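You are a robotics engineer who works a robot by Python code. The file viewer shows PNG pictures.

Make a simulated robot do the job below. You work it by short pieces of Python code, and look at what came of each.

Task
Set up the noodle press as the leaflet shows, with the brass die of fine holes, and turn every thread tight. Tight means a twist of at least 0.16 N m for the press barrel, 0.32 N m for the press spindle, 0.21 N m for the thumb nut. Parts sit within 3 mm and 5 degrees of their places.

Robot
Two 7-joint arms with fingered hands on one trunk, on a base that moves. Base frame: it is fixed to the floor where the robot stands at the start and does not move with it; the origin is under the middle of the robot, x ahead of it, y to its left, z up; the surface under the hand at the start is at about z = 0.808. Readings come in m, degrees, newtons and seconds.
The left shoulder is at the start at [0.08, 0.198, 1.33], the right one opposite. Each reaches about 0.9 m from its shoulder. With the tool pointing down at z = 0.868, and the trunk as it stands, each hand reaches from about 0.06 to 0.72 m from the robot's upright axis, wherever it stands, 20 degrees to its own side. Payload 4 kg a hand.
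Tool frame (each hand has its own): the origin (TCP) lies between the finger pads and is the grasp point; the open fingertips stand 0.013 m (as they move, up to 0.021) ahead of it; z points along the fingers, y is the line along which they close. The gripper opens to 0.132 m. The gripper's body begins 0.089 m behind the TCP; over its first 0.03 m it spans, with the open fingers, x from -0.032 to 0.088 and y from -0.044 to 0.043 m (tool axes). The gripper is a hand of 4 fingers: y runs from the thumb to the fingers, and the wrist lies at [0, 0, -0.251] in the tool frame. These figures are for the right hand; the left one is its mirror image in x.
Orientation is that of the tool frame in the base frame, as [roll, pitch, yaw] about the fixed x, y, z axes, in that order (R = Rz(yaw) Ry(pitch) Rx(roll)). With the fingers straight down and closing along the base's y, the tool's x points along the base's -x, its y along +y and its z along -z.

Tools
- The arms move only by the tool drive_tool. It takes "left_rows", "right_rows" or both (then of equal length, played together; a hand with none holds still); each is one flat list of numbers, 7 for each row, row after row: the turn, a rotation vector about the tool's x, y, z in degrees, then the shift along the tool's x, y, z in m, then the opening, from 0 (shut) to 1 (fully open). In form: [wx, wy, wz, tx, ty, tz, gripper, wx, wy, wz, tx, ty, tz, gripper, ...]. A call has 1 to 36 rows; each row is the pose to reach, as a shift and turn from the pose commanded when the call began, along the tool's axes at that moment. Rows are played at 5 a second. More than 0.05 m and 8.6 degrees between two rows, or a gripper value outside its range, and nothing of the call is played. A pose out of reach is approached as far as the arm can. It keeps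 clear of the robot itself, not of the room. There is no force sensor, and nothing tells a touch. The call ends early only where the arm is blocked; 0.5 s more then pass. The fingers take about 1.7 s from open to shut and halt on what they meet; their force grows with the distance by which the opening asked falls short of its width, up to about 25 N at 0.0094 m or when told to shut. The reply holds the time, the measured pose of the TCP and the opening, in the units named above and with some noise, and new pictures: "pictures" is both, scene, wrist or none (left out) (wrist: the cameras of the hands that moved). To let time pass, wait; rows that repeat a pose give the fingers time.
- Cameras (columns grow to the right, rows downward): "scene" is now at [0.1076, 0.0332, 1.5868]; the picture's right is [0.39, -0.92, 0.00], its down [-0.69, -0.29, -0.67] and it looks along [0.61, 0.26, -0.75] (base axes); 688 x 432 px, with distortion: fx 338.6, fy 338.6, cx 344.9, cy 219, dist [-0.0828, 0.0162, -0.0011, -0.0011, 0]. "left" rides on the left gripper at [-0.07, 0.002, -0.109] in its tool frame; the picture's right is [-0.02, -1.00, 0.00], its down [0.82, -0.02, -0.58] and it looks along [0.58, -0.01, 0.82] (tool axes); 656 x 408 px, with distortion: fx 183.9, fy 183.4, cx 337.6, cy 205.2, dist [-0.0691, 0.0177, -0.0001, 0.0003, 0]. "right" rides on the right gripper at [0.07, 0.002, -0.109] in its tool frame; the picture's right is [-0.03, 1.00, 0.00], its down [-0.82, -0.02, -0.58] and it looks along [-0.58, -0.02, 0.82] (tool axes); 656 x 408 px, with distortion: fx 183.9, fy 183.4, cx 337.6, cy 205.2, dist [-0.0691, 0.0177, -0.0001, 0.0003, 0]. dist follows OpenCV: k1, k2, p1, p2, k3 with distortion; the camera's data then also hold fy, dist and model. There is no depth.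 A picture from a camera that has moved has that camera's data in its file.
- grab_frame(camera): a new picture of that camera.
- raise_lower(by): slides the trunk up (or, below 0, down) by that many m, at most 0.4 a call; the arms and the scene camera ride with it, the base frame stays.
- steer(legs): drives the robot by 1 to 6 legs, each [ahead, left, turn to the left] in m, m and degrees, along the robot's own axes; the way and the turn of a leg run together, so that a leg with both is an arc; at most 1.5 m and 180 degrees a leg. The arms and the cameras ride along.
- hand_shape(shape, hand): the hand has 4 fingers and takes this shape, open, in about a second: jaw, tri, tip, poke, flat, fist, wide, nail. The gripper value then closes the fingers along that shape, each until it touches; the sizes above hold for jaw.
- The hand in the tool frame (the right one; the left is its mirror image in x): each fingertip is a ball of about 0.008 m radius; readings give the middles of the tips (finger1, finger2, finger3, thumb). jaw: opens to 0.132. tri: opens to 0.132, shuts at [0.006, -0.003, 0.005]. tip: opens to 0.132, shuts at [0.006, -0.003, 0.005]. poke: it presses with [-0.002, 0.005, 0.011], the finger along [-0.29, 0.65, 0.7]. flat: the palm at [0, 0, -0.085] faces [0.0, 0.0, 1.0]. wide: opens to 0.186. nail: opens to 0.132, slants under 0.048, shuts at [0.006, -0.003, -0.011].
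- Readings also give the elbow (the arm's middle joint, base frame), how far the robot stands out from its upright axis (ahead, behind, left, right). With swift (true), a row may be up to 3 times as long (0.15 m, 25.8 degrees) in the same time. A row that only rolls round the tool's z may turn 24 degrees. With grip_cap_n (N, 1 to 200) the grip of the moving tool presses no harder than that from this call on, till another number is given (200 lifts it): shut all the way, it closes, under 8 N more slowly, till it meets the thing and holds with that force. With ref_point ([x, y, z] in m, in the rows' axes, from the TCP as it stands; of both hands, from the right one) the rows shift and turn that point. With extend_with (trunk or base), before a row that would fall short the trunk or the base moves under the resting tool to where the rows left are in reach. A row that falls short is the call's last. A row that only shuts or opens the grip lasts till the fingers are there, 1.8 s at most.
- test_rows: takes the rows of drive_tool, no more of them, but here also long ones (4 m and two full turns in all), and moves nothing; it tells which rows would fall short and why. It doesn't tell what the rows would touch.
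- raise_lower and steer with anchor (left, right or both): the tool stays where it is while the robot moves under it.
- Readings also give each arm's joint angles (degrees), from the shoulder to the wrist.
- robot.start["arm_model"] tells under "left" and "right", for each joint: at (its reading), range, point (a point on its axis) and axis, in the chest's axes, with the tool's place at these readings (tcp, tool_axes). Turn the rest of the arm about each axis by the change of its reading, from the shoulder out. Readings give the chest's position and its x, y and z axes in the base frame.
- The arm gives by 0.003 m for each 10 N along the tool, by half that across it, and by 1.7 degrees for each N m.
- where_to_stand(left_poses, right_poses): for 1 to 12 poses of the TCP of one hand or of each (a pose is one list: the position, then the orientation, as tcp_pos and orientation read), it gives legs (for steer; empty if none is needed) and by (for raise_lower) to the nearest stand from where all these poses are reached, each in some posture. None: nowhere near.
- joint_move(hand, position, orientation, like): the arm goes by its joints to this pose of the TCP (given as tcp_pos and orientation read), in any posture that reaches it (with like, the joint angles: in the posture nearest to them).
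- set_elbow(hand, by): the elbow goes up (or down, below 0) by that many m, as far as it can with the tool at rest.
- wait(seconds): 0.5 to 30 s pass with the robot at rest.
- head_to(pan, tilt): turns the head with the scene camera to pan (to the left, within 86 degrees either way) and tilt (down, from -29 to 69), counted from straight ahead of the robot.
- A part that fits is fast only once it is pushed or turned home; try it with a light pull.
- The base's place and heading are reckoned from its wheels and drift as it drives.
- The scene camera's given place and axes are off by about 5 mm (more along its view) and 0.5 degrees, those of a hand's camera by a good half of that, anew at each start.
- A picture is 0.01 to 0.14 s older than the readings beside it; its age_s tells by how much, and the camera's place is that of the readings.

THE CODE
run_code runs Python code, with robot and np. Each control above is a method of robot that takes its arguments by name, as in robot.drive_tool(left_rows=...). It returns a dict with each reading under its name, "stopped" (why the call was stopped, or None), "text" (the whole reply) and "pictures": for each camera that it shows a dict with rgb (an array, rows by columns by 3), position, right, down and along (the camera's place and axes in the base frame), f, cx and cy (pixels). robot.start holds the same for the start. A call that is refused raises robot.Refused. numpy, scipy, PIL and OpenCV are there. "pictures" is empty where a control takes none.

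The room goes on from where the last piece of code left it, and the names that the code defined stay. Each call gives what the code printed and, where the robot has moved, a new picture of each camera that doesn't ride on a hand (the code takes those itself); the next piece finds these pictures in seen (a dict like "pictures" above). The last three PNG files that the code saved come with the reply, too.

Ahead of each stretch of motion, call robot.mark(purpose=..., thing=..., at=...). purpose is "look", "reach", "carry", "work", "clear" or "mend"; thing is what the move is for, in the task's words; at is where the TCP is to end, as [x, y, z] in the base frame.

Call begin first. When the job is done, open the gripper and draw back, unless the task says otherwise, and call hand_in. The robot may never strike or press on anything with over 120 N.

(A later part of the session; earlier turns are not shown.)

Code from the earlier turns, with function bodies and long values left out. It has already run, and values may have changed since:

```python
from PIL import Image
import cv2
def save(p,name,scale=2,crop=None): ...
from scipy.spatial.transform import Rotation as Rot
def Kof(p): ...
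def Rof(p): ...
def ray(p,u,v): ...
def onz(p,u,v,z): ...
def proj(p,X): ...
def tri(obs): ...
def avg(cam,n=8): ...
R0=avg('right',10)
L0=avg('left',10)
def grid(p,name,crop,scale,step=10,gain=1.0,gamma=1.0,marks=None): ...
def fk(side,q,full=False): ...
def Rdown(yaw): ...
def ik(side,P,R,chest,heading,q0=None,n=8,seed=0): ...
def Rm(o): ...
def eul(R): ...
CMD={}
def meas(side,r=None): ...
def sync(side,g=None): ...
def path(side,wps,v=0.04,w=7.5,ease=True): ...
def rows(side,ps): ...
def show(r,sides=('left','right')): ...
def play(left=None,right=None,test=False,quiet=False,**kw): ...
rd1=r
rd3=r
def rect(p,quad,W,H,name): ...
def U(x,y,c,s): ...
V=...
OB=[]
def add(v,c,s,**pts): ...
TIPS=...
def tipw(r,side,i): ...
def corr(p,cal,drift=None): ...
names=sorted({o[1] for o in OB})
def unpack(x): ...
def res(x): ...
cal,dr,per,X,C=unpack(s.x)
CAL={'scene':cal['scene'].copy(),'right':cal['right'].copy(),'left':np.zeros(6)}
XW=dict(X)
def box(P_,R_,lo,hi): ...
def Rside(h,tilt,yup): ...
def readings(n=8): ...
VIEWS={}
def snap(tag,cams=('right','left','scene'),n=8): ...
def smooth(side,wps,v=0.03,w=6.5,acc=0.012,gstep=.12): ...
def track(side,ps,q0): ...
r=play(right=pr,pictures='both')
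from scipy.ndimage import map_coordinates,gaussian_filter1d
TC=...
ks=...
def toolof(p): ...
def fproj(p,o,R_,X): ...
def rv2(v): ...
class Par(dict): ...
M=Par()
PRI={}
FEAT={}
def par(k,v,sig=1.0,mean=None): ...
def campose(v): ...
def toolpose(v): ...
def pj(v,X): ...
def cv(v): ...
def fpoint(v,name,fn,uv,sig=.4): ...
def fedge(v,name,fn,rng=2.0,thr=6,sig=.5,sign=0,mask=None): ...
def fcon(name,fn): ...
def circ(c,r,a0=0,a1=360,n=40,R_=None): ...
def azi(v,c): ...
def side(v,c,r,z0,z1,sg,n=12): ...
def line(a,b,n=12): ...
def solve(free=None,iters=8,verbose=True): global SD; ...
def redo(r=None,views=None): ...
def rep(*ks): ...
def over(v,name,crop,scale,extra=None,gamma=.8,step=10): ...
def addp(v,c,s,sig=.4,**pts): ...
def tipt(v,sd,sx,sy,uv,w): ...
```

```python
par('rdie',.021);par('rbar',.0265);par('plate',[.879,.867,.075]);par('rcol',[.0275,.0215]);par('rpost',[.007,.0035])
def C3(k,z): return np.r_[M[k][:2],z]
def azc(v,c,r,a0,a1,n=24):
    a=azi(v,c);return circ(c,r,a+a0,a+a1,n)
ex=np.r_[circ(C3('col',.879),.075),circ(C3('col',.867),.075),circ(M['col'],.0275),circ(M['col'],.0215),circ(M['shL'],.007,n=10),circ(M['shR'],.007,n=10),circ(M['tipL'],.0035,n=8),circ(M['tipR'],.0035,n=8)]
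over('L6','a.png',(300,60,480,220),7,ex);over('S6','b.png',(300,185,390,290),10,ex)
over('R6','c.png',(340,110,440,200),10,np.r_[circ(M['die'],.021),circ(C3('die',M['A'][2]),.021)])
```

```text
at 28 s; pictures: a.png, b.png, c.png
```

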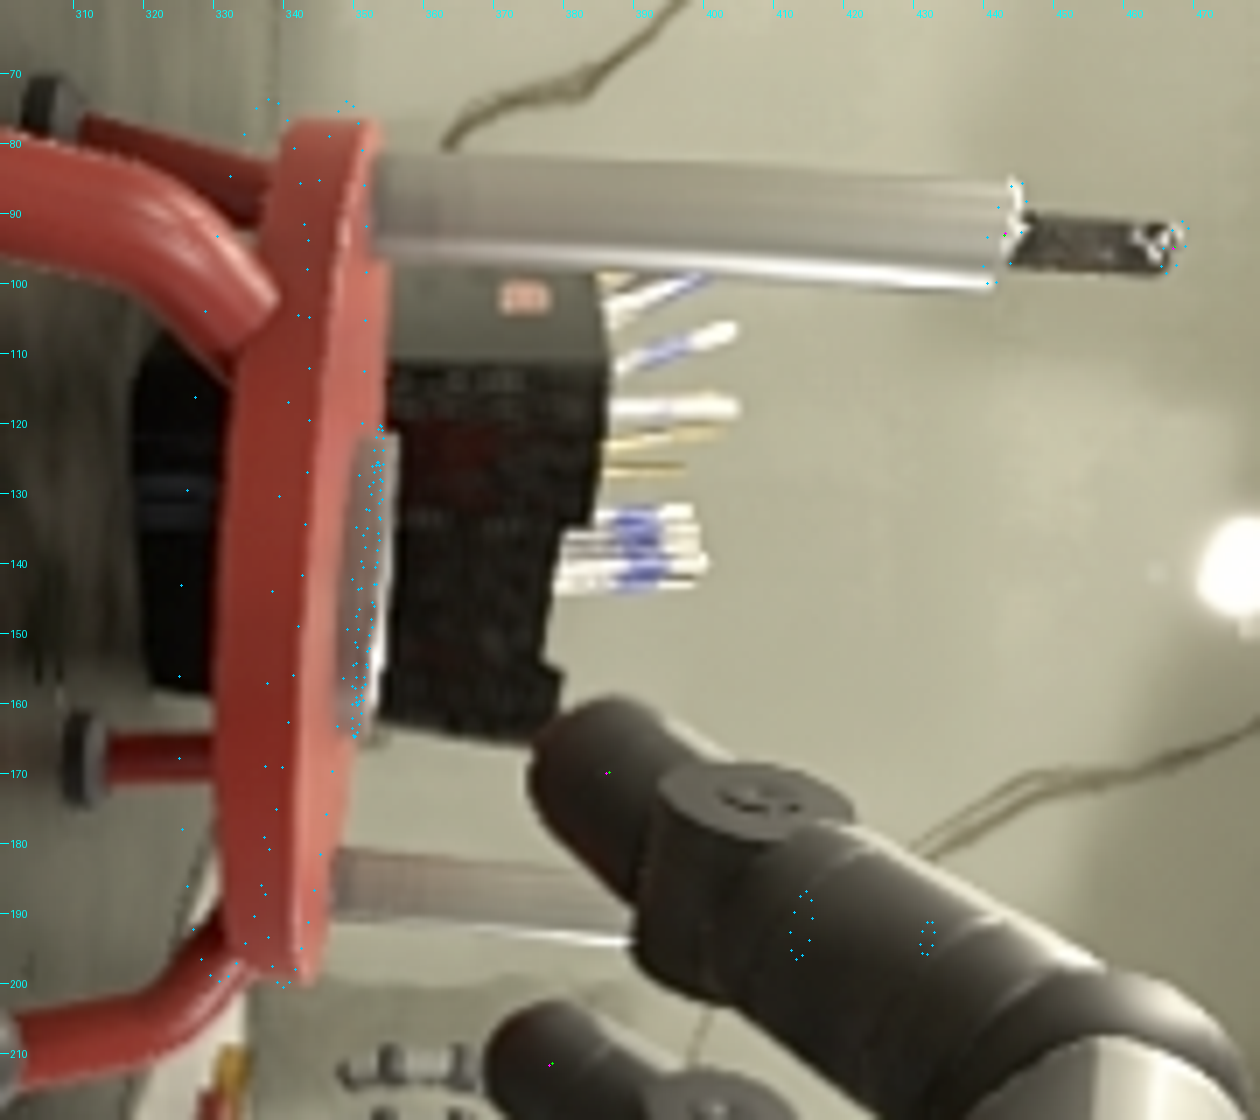

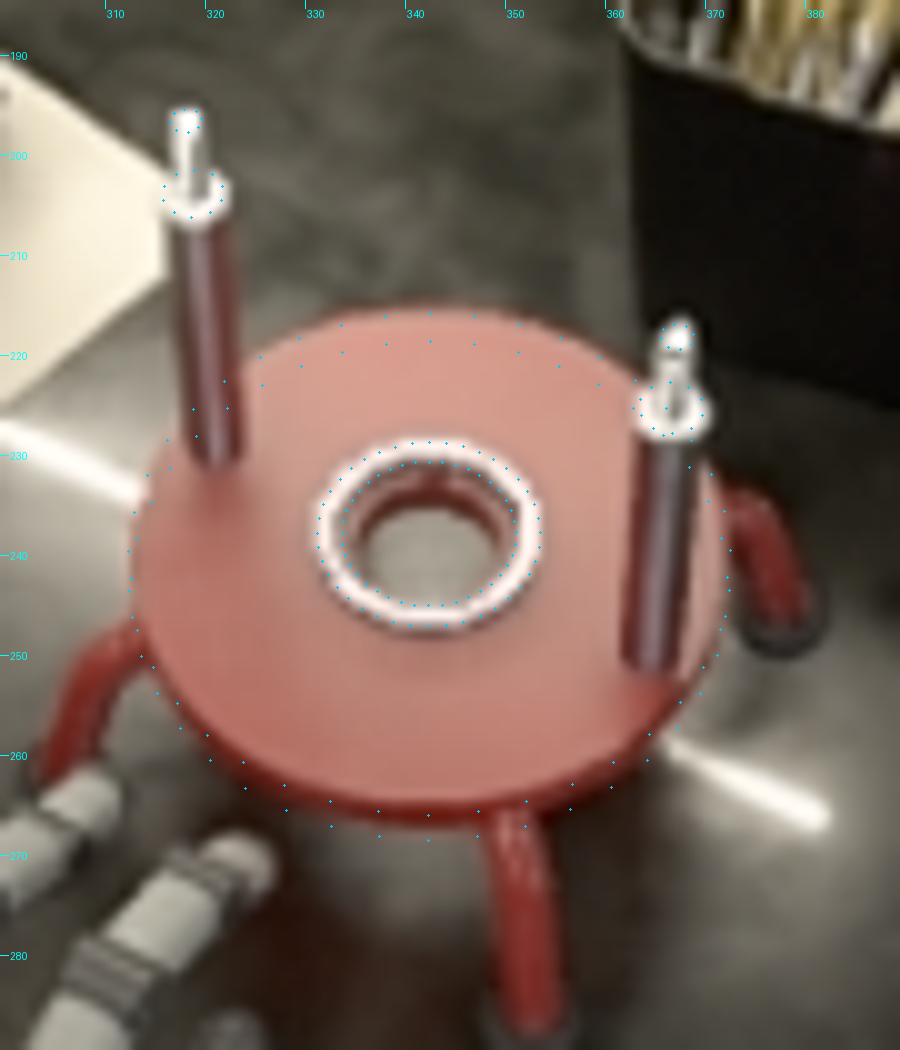

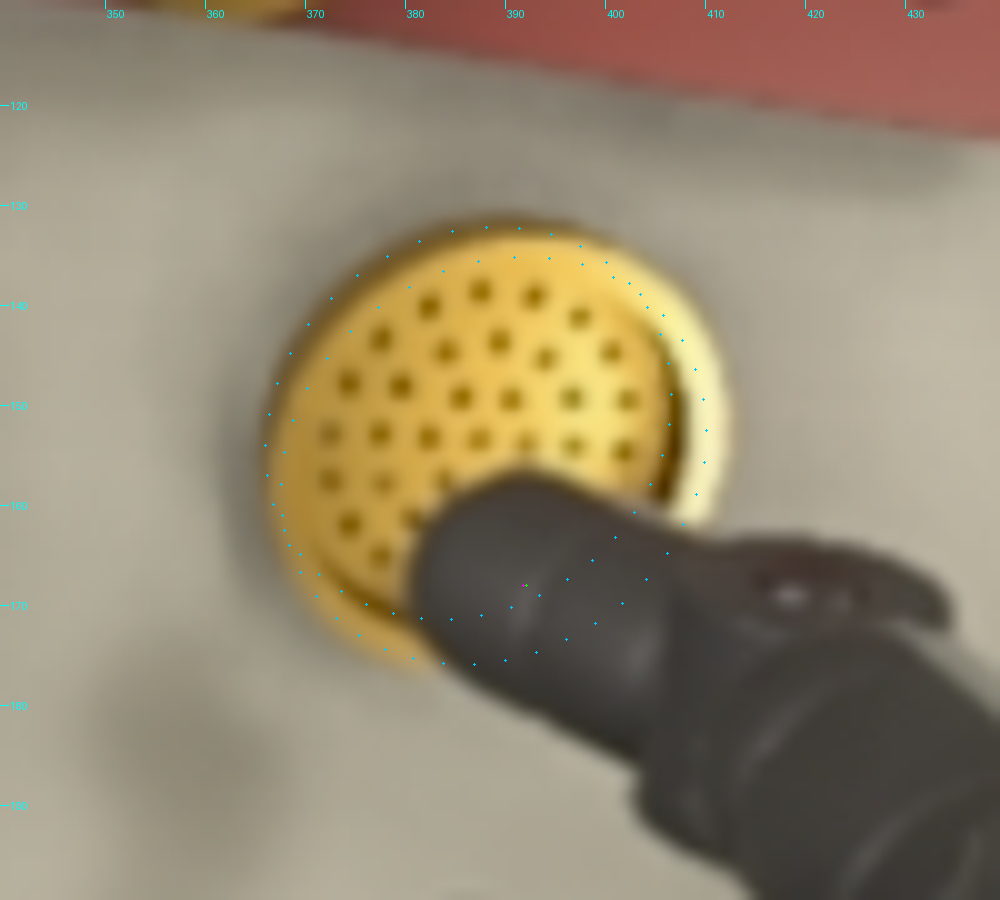

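```python
M['plate'][:]=[.8815,.871,.074];M['col'][2]=.8895;M['rdie'][0]=.0217;M['rcol'][:]=[.027,.022]
def away(pts,rad):
    pts=np.atleast_2d(pts);return lambda uv:(np.linalg.norm(uv[:,None]-pts[None],axis=2)>rad).all(1)
def sides(v,name,cf,rf,z0,z1,which=(1,-1),**kw):
    for sg in which: fedge(v,name+str(sg),(lambda sg=sg:side(v,cf(),rf(),z0,z1,sg)),**kw)
colf=lambda:M['col']
for v in ('S3','S6','S2'):
    fedge(v,'plateT',lambda:circ(C3('col',M['plate'][0]),M['plate'][2],n=60),1.2,8,mask=away(pj(v,np.r_[[C3('shL',z) for z in (.88,.9,.92)],[C3('shR',z) for z in (.88,.9,.92,.94,.96)]]),6))
    fedge(v,'colO',lambda:circ(M['col'],M['rcol'][0]+.0006,n=30),1.0,8)
    sides(v,'postL',lambda:M['shL'],lambda:M['rpost'][0],.89,.965,rng=1.2,sig=.8);sides(v,'postR',lambda:M['shR'],lambda:M['rpost'][0],.89,.965,rng=1.2,sig=.8)
v='L6'
fedge(v,'plateT',lambda:azc('L6',C3('col',M['plate'][0]),M['plate'][2],-55,55),2,4)
fedge(v,'plateB',lambda:azc('L6',C3('col',M['plate'][1]),M['plate'][2],5,45),2,4)
sides(v,'plateS',colf,lambda:M['plate'][2],.874,.88,rng=3)
sides(v,'postL',lambda:M['shL'],lambda:M['rpost'][0],.89,.972,rng=1.5);sides(v,'postR',lambda:M['shR'],lambda:M['rpost'][0],.89,.94,rng=1.5)
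sides(v,'studL',lambda:M['shL'],lambda:M['rpost'][1],.986,1.0,rng=1.5)
fedge(v,'colT',lambda:azc('L6',M['col'],M['rcol'][0],120,240,14),2,8)
v='R6'
mk=lambda uv:~((uv[:,0]>381)&(uv[:,1]>160))
fedge(v,'dieT',lambda:azc('R6',M['die'],M['rdie'][0],80,280,30),2,4,mask=mk)
fedge(v,'dieB',lambda:azc('R6',C3('die',M['A'][2]),M['rdie'][0],-60,60,16),1.6,4,mask=mk)
for v,k in (('S6','die'),('S3','brass'),('S2','brass'),('R5','brass'),('R4','brass'),('R3','brass'),('R5','red'),('R4','red'),('R3','red'),('S3','red'),('R1','red')):
    FEAT.pop((v,k),None)
    fedge(v,k+'T',(lambda v=v,k=k:azc(v,M[k],M['rdie'][0],95,265,16)),1.5,4)
    fedge(v,k+'B',(lambda v=v,k=k:azc(v,C3(k,M['A'][2]),M['rdie'][0],-80,80,16)),1.5,4)
for v in ('R5','R4','R3','R1'):
    FEAT.pop((v,'bar'),None)
    fedge(v,'barT',(lambda v=v:azc(v,M['bar'],M['rbar'][0],80,280,24)),2,4)
for v,ks in (('R5',[]),):pass
for k in 'AB','BC','CD','DA':
    for v in ('R4','R5','R3','R1','S3','S6'):
        fedge(v,'e'+k,(lambda k=k:line(M[k[0]],M[k[1]],30)[2:-2]),1.5,18,sig=.6)
solve(verbose=False);redo();solve()
rep('calscene','calright','calleft','A','die','rdie','col','rcol','plate','rpost','shL','shR','tipL','bar','rbar','boss','hL','hR')
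over('L6','a.png',(300,60,480,220),7);over('R5','b.png',(180,10,520,260),4)
over('R6','c.png',(340,110,440,200),10)
```

```text
bad: [(('R3', 'steel'), 1.22), (('R6', 'spin'), 2.96), (('L6', 'tip11'), 0.88), (('S1', 'ft2'), 1.91), (('R6', 'dieT'), 1.07), (('R6', 'dieB'), 0.77), (('R5', 'redT'), 0.84), (('R4', 'barT'), 0.82), (('S6', 'eBC'), 0.8)]
calscene [-0.0064  0.0026  0.0058  0.002   0.0021 -0.0004] +- [1.8  1.99 1.72 1.76 1.69 1.78]
calright [-0.001   0.0048  0.002   0.0025  0.0017 -0.0044] +- [1.6  1.61 1.73 0.45 0.45 0.88]
calleft [-0.0048  0.0003 -0.0036  0.0008  0.0016 -0.0029] +- [3.13 3.55 2.77 0.7  0.69 1.05]
A [0.612  0.3127 0.8143] +- [0.67 0.57 0.9 ]
die [0.8918 0.2575 0.8229] +- [0.73 0.59 0.98]
rdie [0.0216] +- [0.12]
col [0.6104 0.5469 0.8894] +- [0.83 0.65 0.74]
rcol [0.0271 0.0215] +- [   0.26 1000.  ]
plate [0.8825 0.8708 0.0734] +- [0.6  0.6  0.23]
rpost [0.0073 0.0037] +- [0.09 0.11]
shL [0.6038 0.6088 0.9808] +- [0.98 0.74 0.9 ]
shR [0.6171 0.4852 0.9808] +- [0.79 0.6  0.9 ]
tipL [0.6038 0.6088 1.0069] +- [0.99 0.77 1.02]
bar [0.7752 0.0593 0.8872] +- [0.73 0.57 1.1 ]
rbar [0.0252] +- [0.23]
boss [0.8513 0.2075 0.8343] +- [0.68 0.52 1.04]
hL [0.834  0.2671 0.8274] +- [0.69 0.53 0.93]
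hR [0.8688 0.1478 0.8273] +- [0.74 0.56 0.93]
at 28 s; pictures: a.png, b.png, c.png
```

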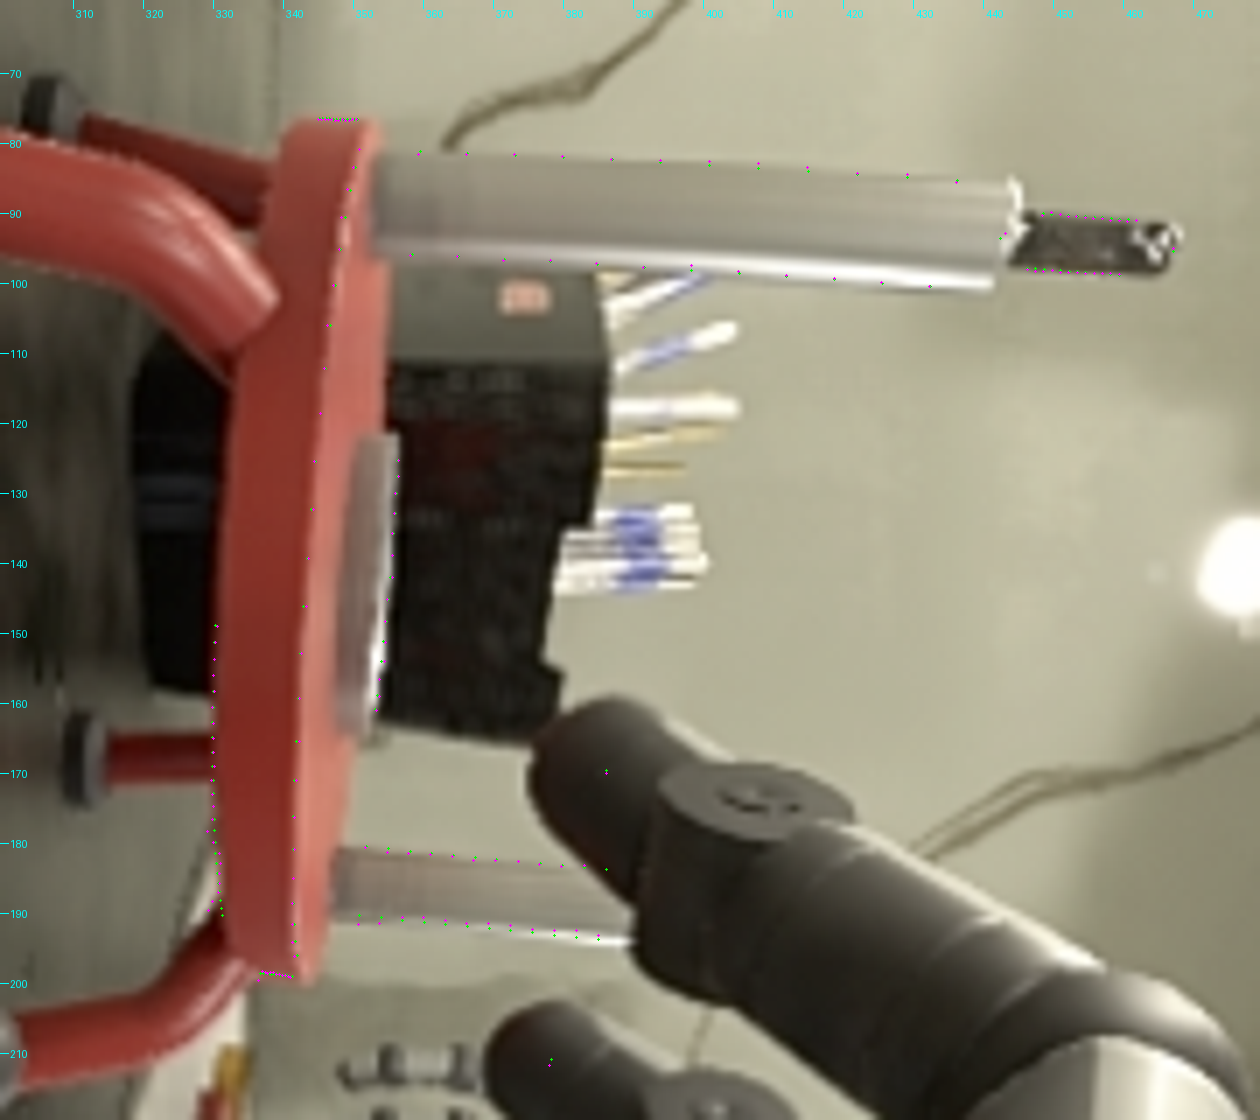

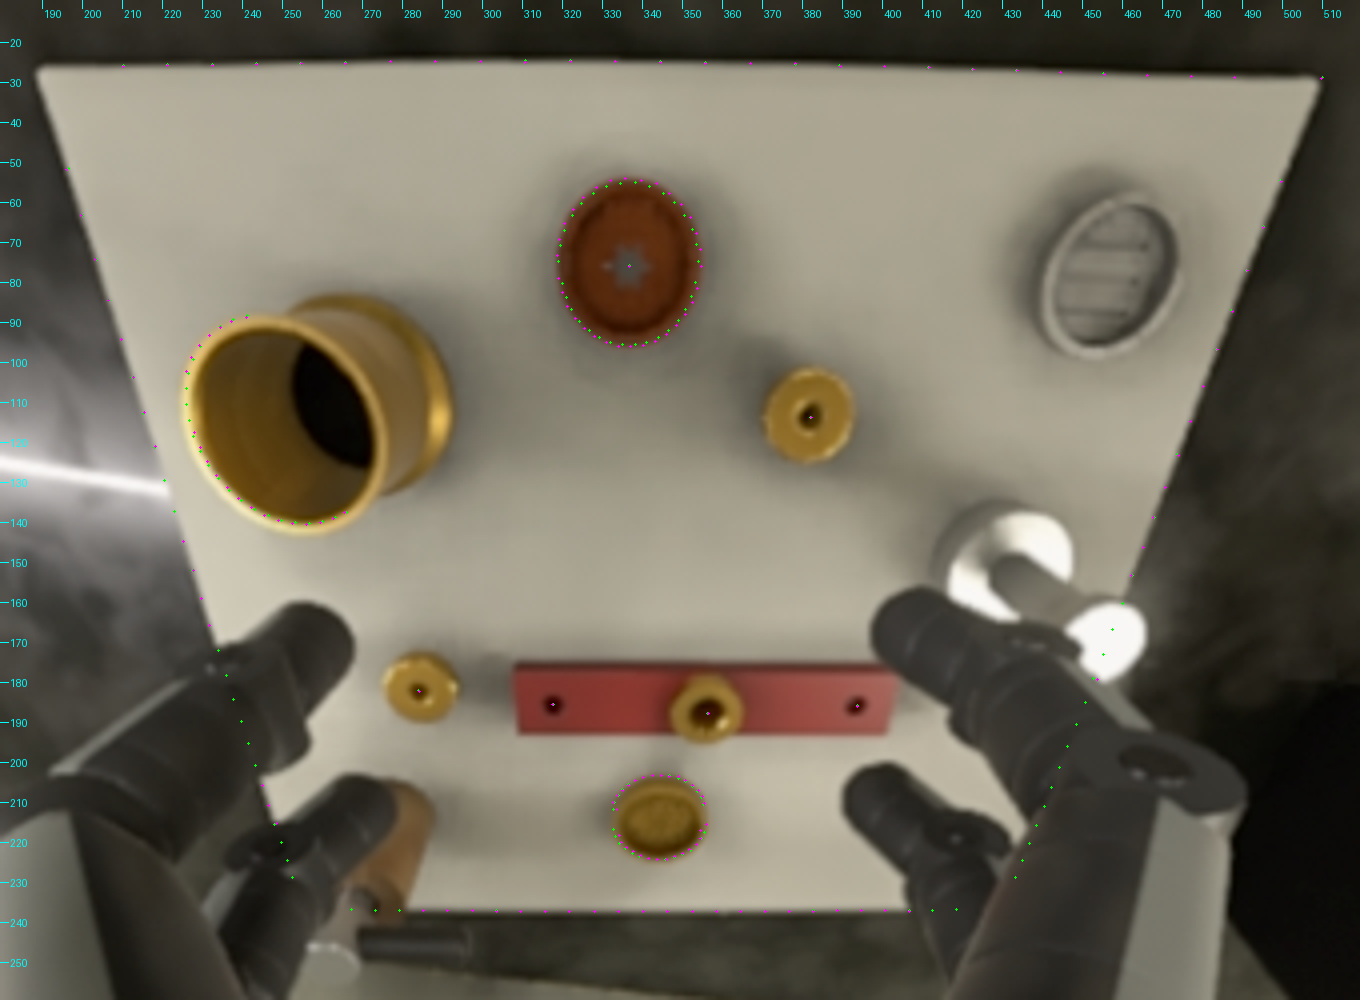

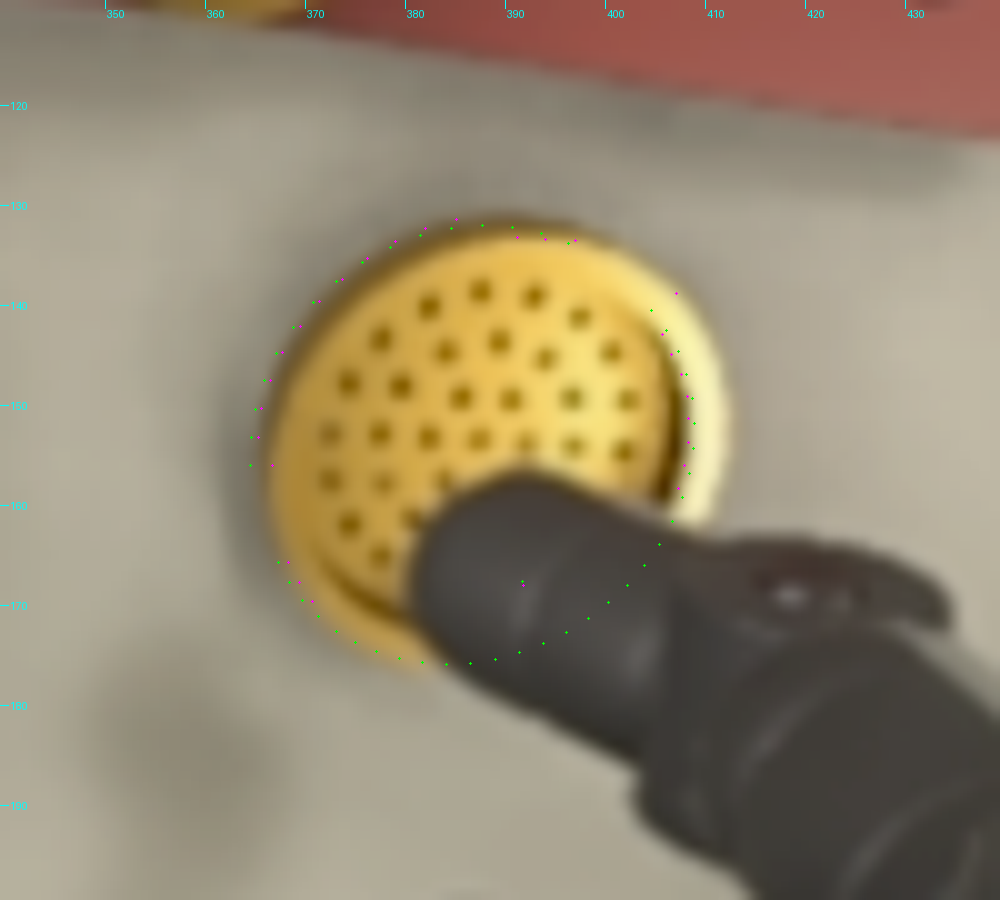

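```python
def fman(v,name,fn,pts,c=None,s=None,sig=.5):
    "hand-picked pixels lying on the dense curve fn()"
    e=np.array([U(x,y,c,s) for x,y in pts]) if c is not None else np.array(pts,float)
    w=sig*max(1,np.sqrt(len(e)/10))
    def res():
        uv=pj(v,fn());i=np.clip(np.linalg.norm(e[:,None]-((uv[1:]+uv[:-1])/2)[None],axis=2).argmin(1),0,len(uv)-2)
        t=uv[i+1]-uv[i];t/=np.linalg.norm(t,axis=1)[:,None];d=e-uv[i]
        return (d[:,0]*t[:,1]-d[:,1]*t[:,0])/w
    FEAT[(v,name)]=dict(v=v,res=res,pts=e,model=lambda:pj(v,fn())[::3],sig=w)
def ring(c,r,R_=None): return circ(c,r,0,360-1e-6,121,R_)
fman('R6','dieT',lambda:ring(M['die'],M['rdie'][0]),[(731,420),(715,335),(660,267),(600,240),(530,235),(450,245),(375,285),(315,350),(280,420),(270,490),(285,560),(320,620),(380,662),(718,500)],(340,110),10)
fman('R6','dieB',lambda:ring(C3('die',M['A'][2]),M['rdie'][0]),[(510,213),(430,225),(350,272),(290,345)],(340,110),10)
fman('R5','barT',lambda:ring(M['bar'],M['rbar'][0]),[(181,400),(195,345),(255,316),(320,340),(370,395),(388,450),(372,505),(305,534),(240,512),(195,460)],(180,10),4)
for v in ('R4','R3','R1'): FEAT.pop((v,'barT'))
FEAT.pop(('S1','ft2'))
solve(verbose=False)
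for v in ('R4','R3','R1'): fedge(v,'barT',(lambda v=v:azc(v,M['bar'],M['rbar'][0],80,280,24)),1.0,3)
redo(1.2);solve()
rep('calscene','calright','calleft','A','die','rdie','col','rcol','plate','rpost','shL','shR','tipL','bar','rbar','boss','hL','hR')
def intool(v,u,w,x):
    P_,R_=toolpose(v);p=cv(v);d=R_.T@ray(p,u,w);o=R_.T@(p['position']-P_);return o+d*(x-o[0])/d[0]
print('PIP',intool('R6',455,200,.029),'DIP',intool('R6',418,169,.027),'outer',intool('R6',480,203,.029))
print('R5 PIP',intool('R5',468.5,199.5,.029),'DIP',intool('R5',438,170,.027))
print('L6 PIP',intool('L6',216,198,-.029),'DIP',intool('L6',255.5,166.5,-.027),intool('L6',407.5,173.5,-.027))
print(toolpose('R6')[0],eul(toolpose('R6')[1]),toolpose('L6')[0],eul(toolpose('L6')[1]))
```

```text
bad: [(('R3', 'steel'), 1.21), (('R6', 'spin'), 2.09), (('L6', 'tip11'), 0.92), (('R6', 'dieT'), 1.2), (('R5', 'barT'), 0.75)]
calscene [-0.0073  0.0018  0.006   0.0027  0.0014  0.0005] +- [1.8  2.   1.71 1.76 1.7  1.78]
calright [-0.0009  0.0057  0.0024  0.0025  0.0016 -0.0041] +- [1.57 1.59 1.72 0.45 0.44 0.89]
calleft [-0.0047 -0.0005 -0.0041  0.001   0.0017 -0.0025] +- [3.26 3.59 2.78 0.69 0.7  1.03]
A [0.6121 0.3125 0.8149] +- [0.67 0.57 0.91]
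die [0.8903 0.2579 0.8235] +- [0.73 0.61 0.97]
rdie [0.0217] +- [0.11]
col [0.6106 0.5466 0.8893] +- [0.83 0.65 0.74]
rcol [0.0271 0.0215] +- [   0.26 1000.  ]
plate [0.8825 0.8708 0.0733] +- [0.6  0.59 0.23]
rpost [0.0073 0.0037] +- [0.09 0.11]
shL [0.604  0.6084 0.9807] +- [0.97 0.74 0.89]
shR [0.6174 0.485  0.9807] +- [0.79 0.6  0.9 ]
tipL [0.604  0.6084 1.0067] +- [0.99 0.76 1.02]
bar [0.7771 0.0584 0.8857] +- [0.76 0.58 1.14]
rbar [0.0264] +- [0.21]
boss [0.8513 0.2076 0.8343] +- [0.68 0.53 1.04]
hL [0.834  0.2672 0.8272] +- [0.68 0.54 0.93]
hR [0.8688 0.148  0.8272] +- [0.73 0.57 0.93]
PIP [ 0.029   0.052  -0.0523] DIP [ 0.027   0.0498 -0.0173] outer [ 0.029   0.0612 -0.0548]
R5 PIP [ 0.029   0.0579 -0.0521] DIP [ 0.027   0.0607 -0.019 ]
L6 PIP [-0.029   0.0495 -0.0514] DIP [-0.027   0.0468 -0.0155] [-0.027  -0.0387 -0.0197]
[0.9183 0.211  0.8851] [ 179.9161   -0.0681 -155.2287] [0.4827 0.5332 0.8858] [-98.2684   0.0401 -83.4684]
at 28 s; pictures: none, as the robot has not moved
```

```python
def tool_avg(side,n=8):
    T=[toolof(dict(robot.grab_frame(camera=side)['pictures'][side],cam=side)) for i in range(n)]
    return np.mean([t[0] for t in T],0),Rot.from_matrix([t[1] for t in T]).mean().as_matrix()
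def err(side,n=10,pr_=True):
    P_,R_=tool_avg(side,n);e=(P_-CMD[side][0])*1000;a=Rot.from_matrix(R_@CMD[side][1].T).as_rotvec(degrees=True)
    if pr_: print(side,'at',P_,'err mm',e.round(2),'deg',a.round(2))
    return e,a
def resync(side,n=12):
    P_,R_=tool_avg(side,n);CMD[side][0]=P_;CMD[side][1]=R_
err('right');err('left');resync('right');resync('left')
D=np.array([0.8905,0.258,0.8265])
robot.mark(purpose='reach',thing='brass die of fine holes',at=list(D))
pr=smooth('right',[(D+[0,0,.035],Rdown(17),.5),(D+[0,0,.006],None,None,.012),(D,None,None,.003)],v=.018)
r=play(right=pr);print(r['right_fingertips']);err('right')
o=snap('7',('right','left'))
over('R7','a.png',(230,100,450,280),5,np.r_[circ(M['die'],.0217),M['boss'][None],M['hL'][None],M['hR'][None]]);over('L7','b.png',(300,190,400,270),10)
```

```text
right at [0.9185 0.2115 0.8857] err mm [-1.96  0.48  0.75] deg [ 0.07  0.08 -0.2 ]
left at [0.4829 0.5334 0.886 ] err mm [-2.07  0.4   0.98] deg [ 0.01  0.26 -0.05]
right [0.8918 0.2595 0.8299] [-180.0, 0.1, -162.7] w 0.0659 q [32.0, 36.6, 19.9, 31.1, 146.4, 106.0, 53.2] elb [0.5973, 0.1829, 1.13]
t 30.5 stopped None chest [0.1483, 0.2003, 1.3279] base [0.1462, 0.2038, 46.0]
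[[0.0178, 0.0413, 0.0049], [-0.018, 0.0414, 0.0053], [-0.0176, -0.0414, 0.005], [0.0173, -0.0416, 0.0061]]
right at [0.8918 0.2579 0.8304] err mm [ 1.35 -0.07  3.87] deg [ 0.16 -0.01  0.32]
at 31 s; pictures: scene, a.png, b.png
```

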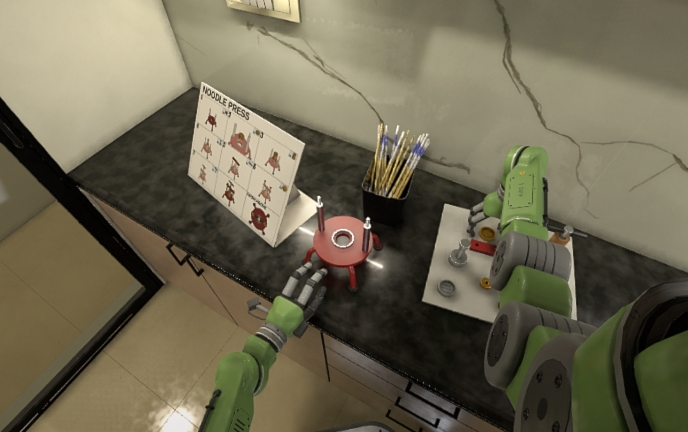

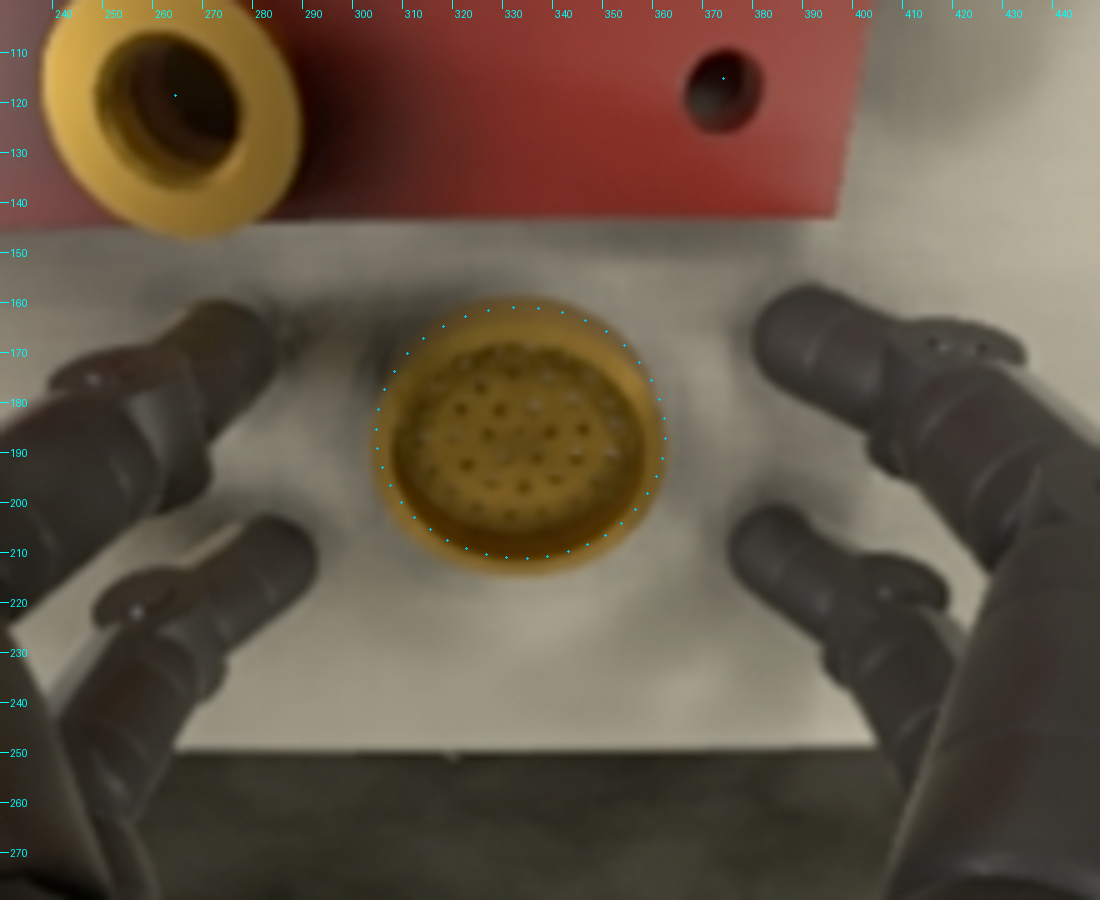

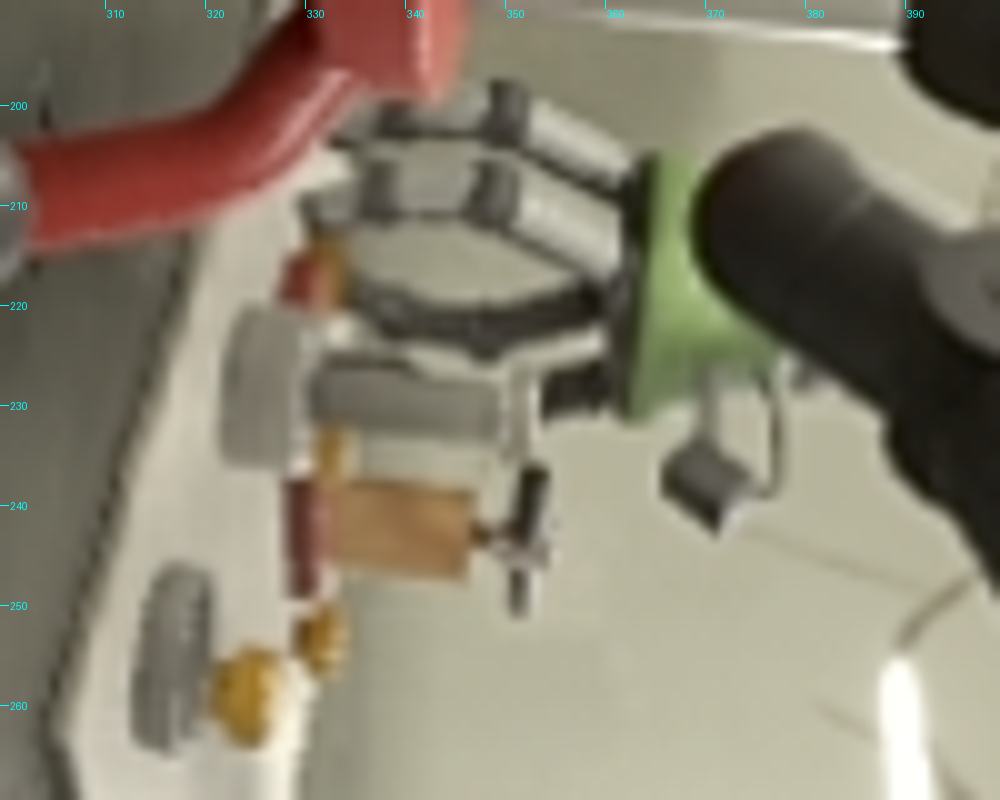

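```python
fman('R7','dieT',lambda:ring(M['die'],M['rdie'][0]),[(520,575),(450,559),(395,515),(372,445),(385,385),(515,320),(655,400),(668,450),(645,520),(590,562)],(230,100),5)
fman('R7','dieB',lambda:ring(C3('die',M['A'][2]),M['rdie'][0]),[(520,296),(450,310),(590,312)],(230,100),5)
addp('R7',(230,100),5,.6,hL=(724,90),boss=(170,111))
fedge('R7','eCD',lambda:line(M['C'],M['D'],60),4,18,mask=lambda uv:(uv[:,0]>270)&(uv[:,0]<400))
for a in [(1,1,(391.8,168)),(1,-1,(273.5,170.7)),(-1,1,(385.2,209.7)),(-1,-1,(284,212))]: tipt('R7','right',*a,.0668)
solve()
rep('calscene','calright','calleft','A','die','rdie','col','bar','boss','hL','hR','pvR7','pvR6','pvR5')
print(toolpose('R7')[0]);err('right')
over('R7','a.png',(230,100,450,280),5)
```

```text
bad: [(('R3', 'steel'), 1.05), (('R6', 'spin'), 1.77), (('L6', 'tip11'), 0.8), (('R6', 'dieT'), 1.12), (('R5', 'barT'), 0.76), (('R7', 'dieT'), 0.8)]
calscene [-0.0069  0.0024  0.006   0.0029  0.0015  0.001 ] +- [1.74 1.9  1.63 1.72 1.66 1.67]
calright [-0.0024  0.0053  0.0032  0.0024  0.0012 -0.0042] +- [1.41 1.41 1.61 0.34 0.34 0.72]
calleft [-0.0055  0.0002 -0.0036  0.001   0.0015 -0.0019] +- [3.16 3.53 2.75 0.67 0.68 0.94]
A [0.6125 0.3122 0.8156] +- [0.55 0.53 0.78]
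die [0.8908 0.2577 0.8245] +- [0.57 0.43 0.81]
rdie [0.0218] +- [0.1]
col [0.6113 0.5464 0.8895] +- [0.76 0.61 0.71]
bar [0.7769 0.0585 0.8863] +- [0.66 0.47 1.04]
boss [0.8516 0.2075 0.8348] +- [0.54 0.4  0.87]
hL [0.8344 0.2671 0.8275] +- [0.53 0.41 0.8 ]
hR [0.8691 0.1479 0.8275] +- [0.6  0.44 0.8 ]
pvR7 [ 0.0005 -0.     -0.0001  0.0001 -0.0008  0.0002] +- [0.95 0.97 0.97 0.3  0.29 0.34]
pvR6 [ 0.0001 -0.0007  0.0003 -0.0004 -0.0003  0.0003] +- [0.95 0.94 0.96 0.29 0.3  0.34]
pvR5 [-0.0005 -0.001   0.     -0.      0.0004 -0.0005] +- [0.8  0.79 0.8  0.27 0.28 0.26]
[0.8913 0.2578 0.8297]
right at [0.8918 0.2579 0.8304] err mm [ 1.35 -0.07  3.87] deg [ 0.16 -0.01  0.32]
at 31 s; pictures: a.png
```

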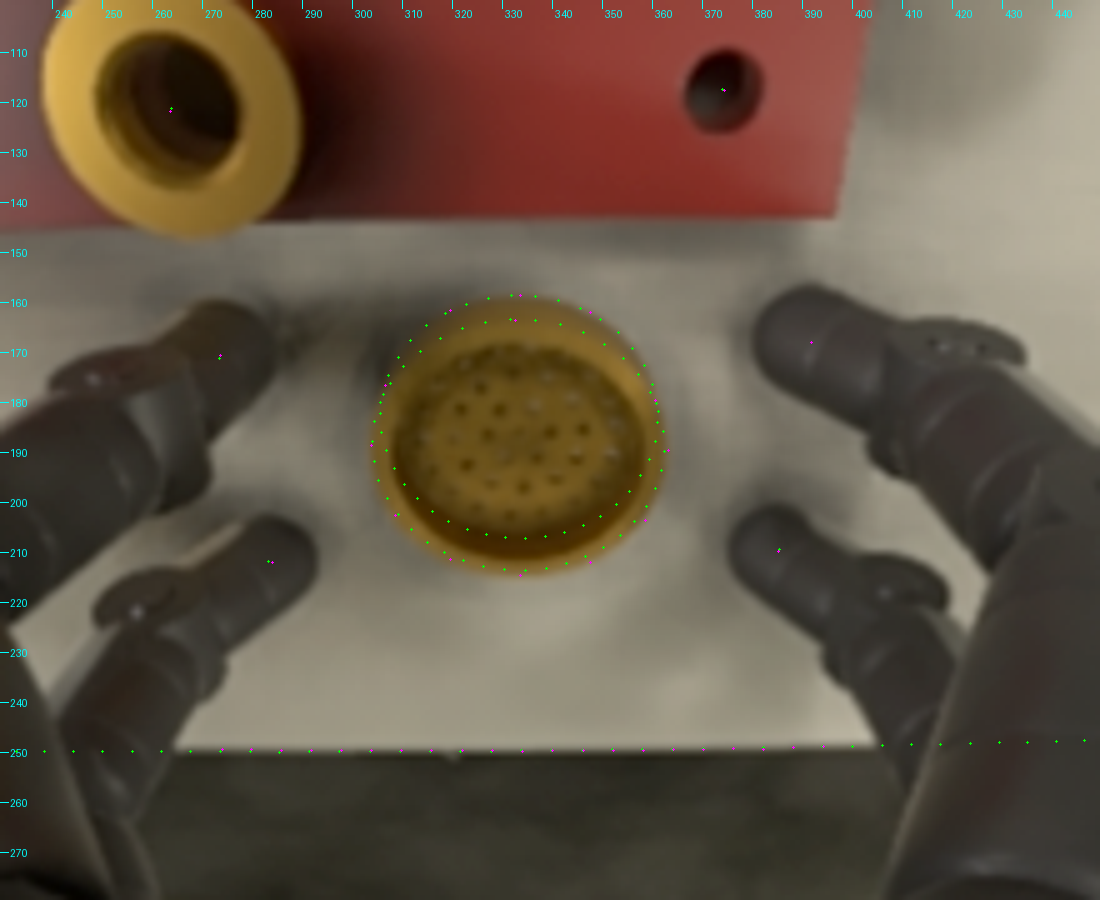

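```python
def rel(side,d,g=None,R_=None):
    c=CMD[side];return (c[0]+np.array(d,float),c[1] if R_ is None else R_,c[2] if g is None else g)
r=play(right=[rel('right',[-.0005,0,-.0015])]);print(r['right_fingertips']);err('right')
```

```text
right [0.8918 0.2596 0.8298] [-180.0, 0.2, -162.7] w 0.0659 q [32.0, 36.5, 20.0, 31.2, 146.5, 106.0, 53.2] elb [0.5965, 0.1859, 1.1319]
t 30.8 stopped None chest [0.1483, 0.2004, 1.3279] base [0.1462, 0.2038, 46.0]
[[0.0178, 0.0413, 0.0049], [-0.018, 0.0414, 0.0053], [-0.0176, -0.0414, 0.005], [0.0173, -0.0416, 0.0061]]
right at [0.8918 0.258  0.8304] err mm [1.76 0.02 5.35] deg [ 0.21 -0.07  0.32]
at 31 s; pictures: scene
```

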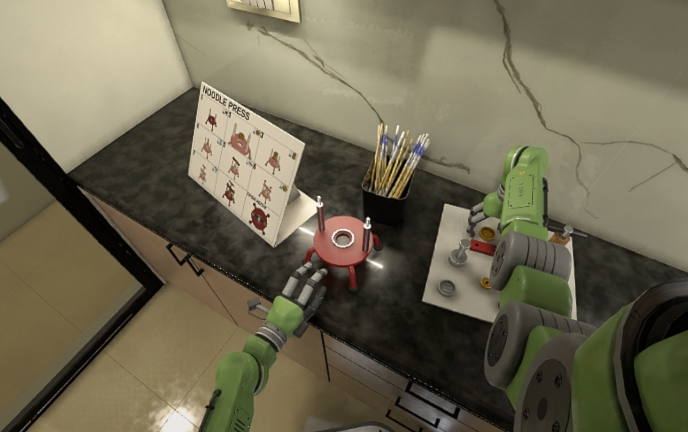

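```python
def fcon_tray(): return (M['A'][2]-.8170)/.0005
fcon('traytouch',fcon_tray)
a=rel('right',[0.001,0,.0043])
r=play(right=[a,(a[0],a[1],0.)],grip_cap_n=10);print(r['right_fingertips']);err('right')
o=snap('8',('right',),4)
grid(VIEWS['R8'],'a.png',(230,100,450,280),5,gamma=.8)
```

```text
right [0.8918 0.2597 0.8304] [-179.8, -0.1, -162.6] w 0.0252 q [31.9, 36.4, 20.3, 31.3, 146.1, 106.5, 53.1] elb [0.5965, 0.1859, 1.1319]
t 32.9 stopped None chest [0.1495, 0.2015, 1.3284] base [0.1462, 0.2038, 46.0]
[[0.0175, 0.0243, 0.0059], [-0.018, 0.0258, 0.0043], [-0.0179, -0.0201, 0.0059], [0.018, -0.0195, 0.0045]]
right at [0.8923 0.2578 0.831 ] err mm [ 1.35 -0.19  1.75] deg [0.04 0.05 0.24]
at 33 s; pictures: scene, a.png
```

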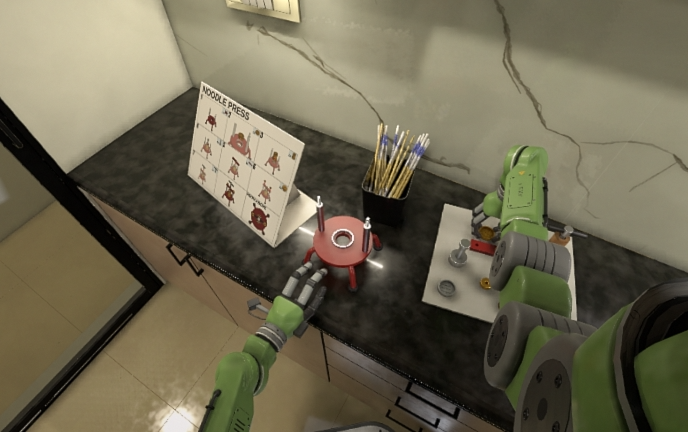

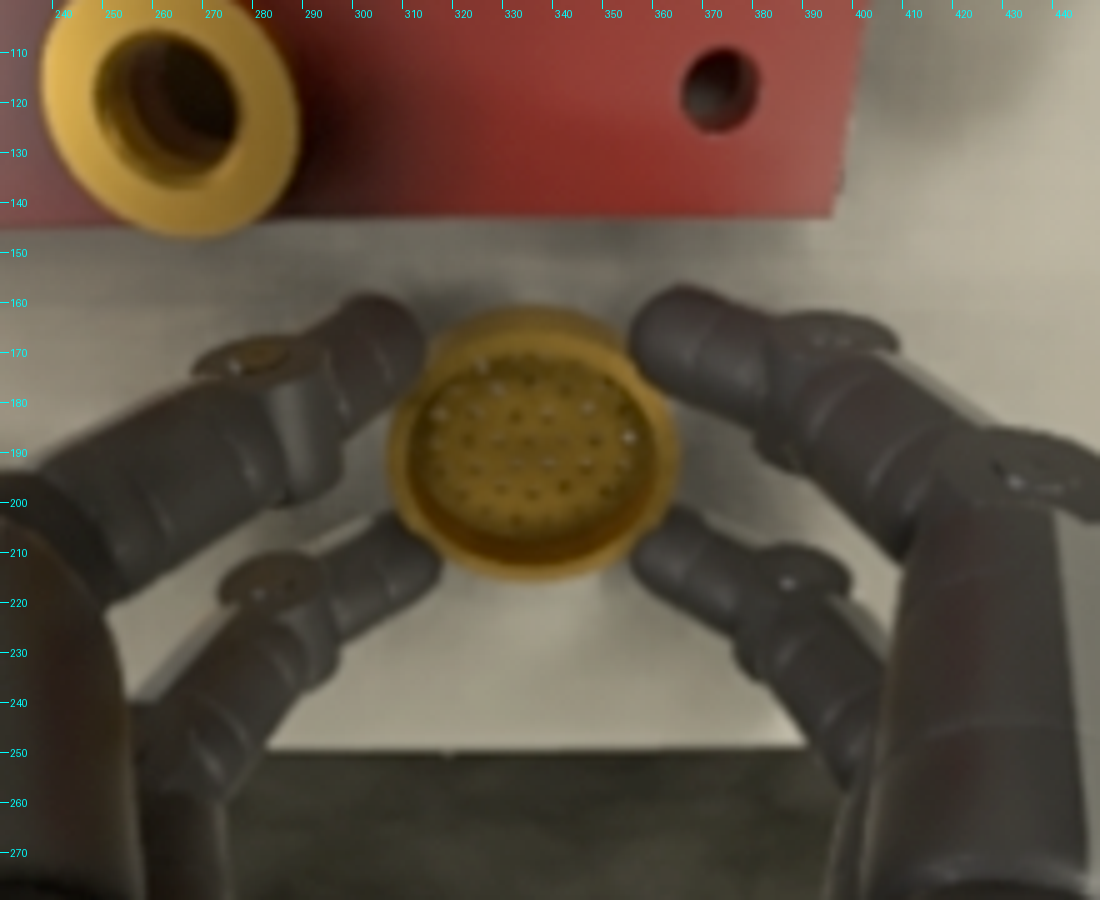

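```python
solve(verbose=False)
c=M['col'].copy();print(c)
P0=CMD['right'][0]
robot.mark(purpose='carry',thing='brass die of fine holes',at=[c[0],c[1],0.90])
pr=smooth('right',[(P0+[0,0,.03],None,None,.01),((0.86,0.27,0.96),Rdown(24),None),((0.78,0.36,1.03),Rdown(38),None),((0.68,0.48,1.045),Rdown(55),None),((c[0],c[1],1.035),Rdown(61),None)],v=.032)
play(right=pr,test=True)
r=play(right=pr);print(r['right_fingertips']);err('right')
o=snap('9')
ex=np.r_[circ(M['col'],.027),circ(C3('col',M['plate'][0]),M['plate'][2]),circ(M['shL'],.0073,n=10),circ(M['shR'],.0073,n=10),M['tipL'][None],M['tipR'][None]]
over('R9','a.png',(200,40,480,260),5,ex);over('L9','b.png',(300,60,540,260),5,ex)
```

```text
[0.6114 0.5461 0.8897]
every row is in reach
right fingertips at the last pose, as now bent (base frame): [[0.582, 0.542, 1.027], [0.599, 0.574, 1.028], [0.638, 0.553, 1.028], [0.62, 0.522, 1.029]]
right [0.6105 0.546  1.0329] [-179.9, 0.0, -119.2] w 0.0217 q [-11.9, 12.6, 73.3, 27.8, 117.9, 150.3, 25.0] elb [0.4545, 0.2954, 1.1967]
t 38.1 stopped None chest [0.148, 0.2025, 1.3347] base [0.1462, 0.2038, 46.0]
[[0.0185, 0.0196, 0.0056], [-0.0186, 0.0225, 0.0056], [-0.018, -0.0203, 0.0046], [0.0187, -0.0161, 0.0048]]
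right at [0.6101 0.5455 1.0322] err mm [-1.34 -0.61 -2.83] deg [-0.15 -0.04 -0.1 ]
at 38 s; pictures: scene, a.png, b.png
```

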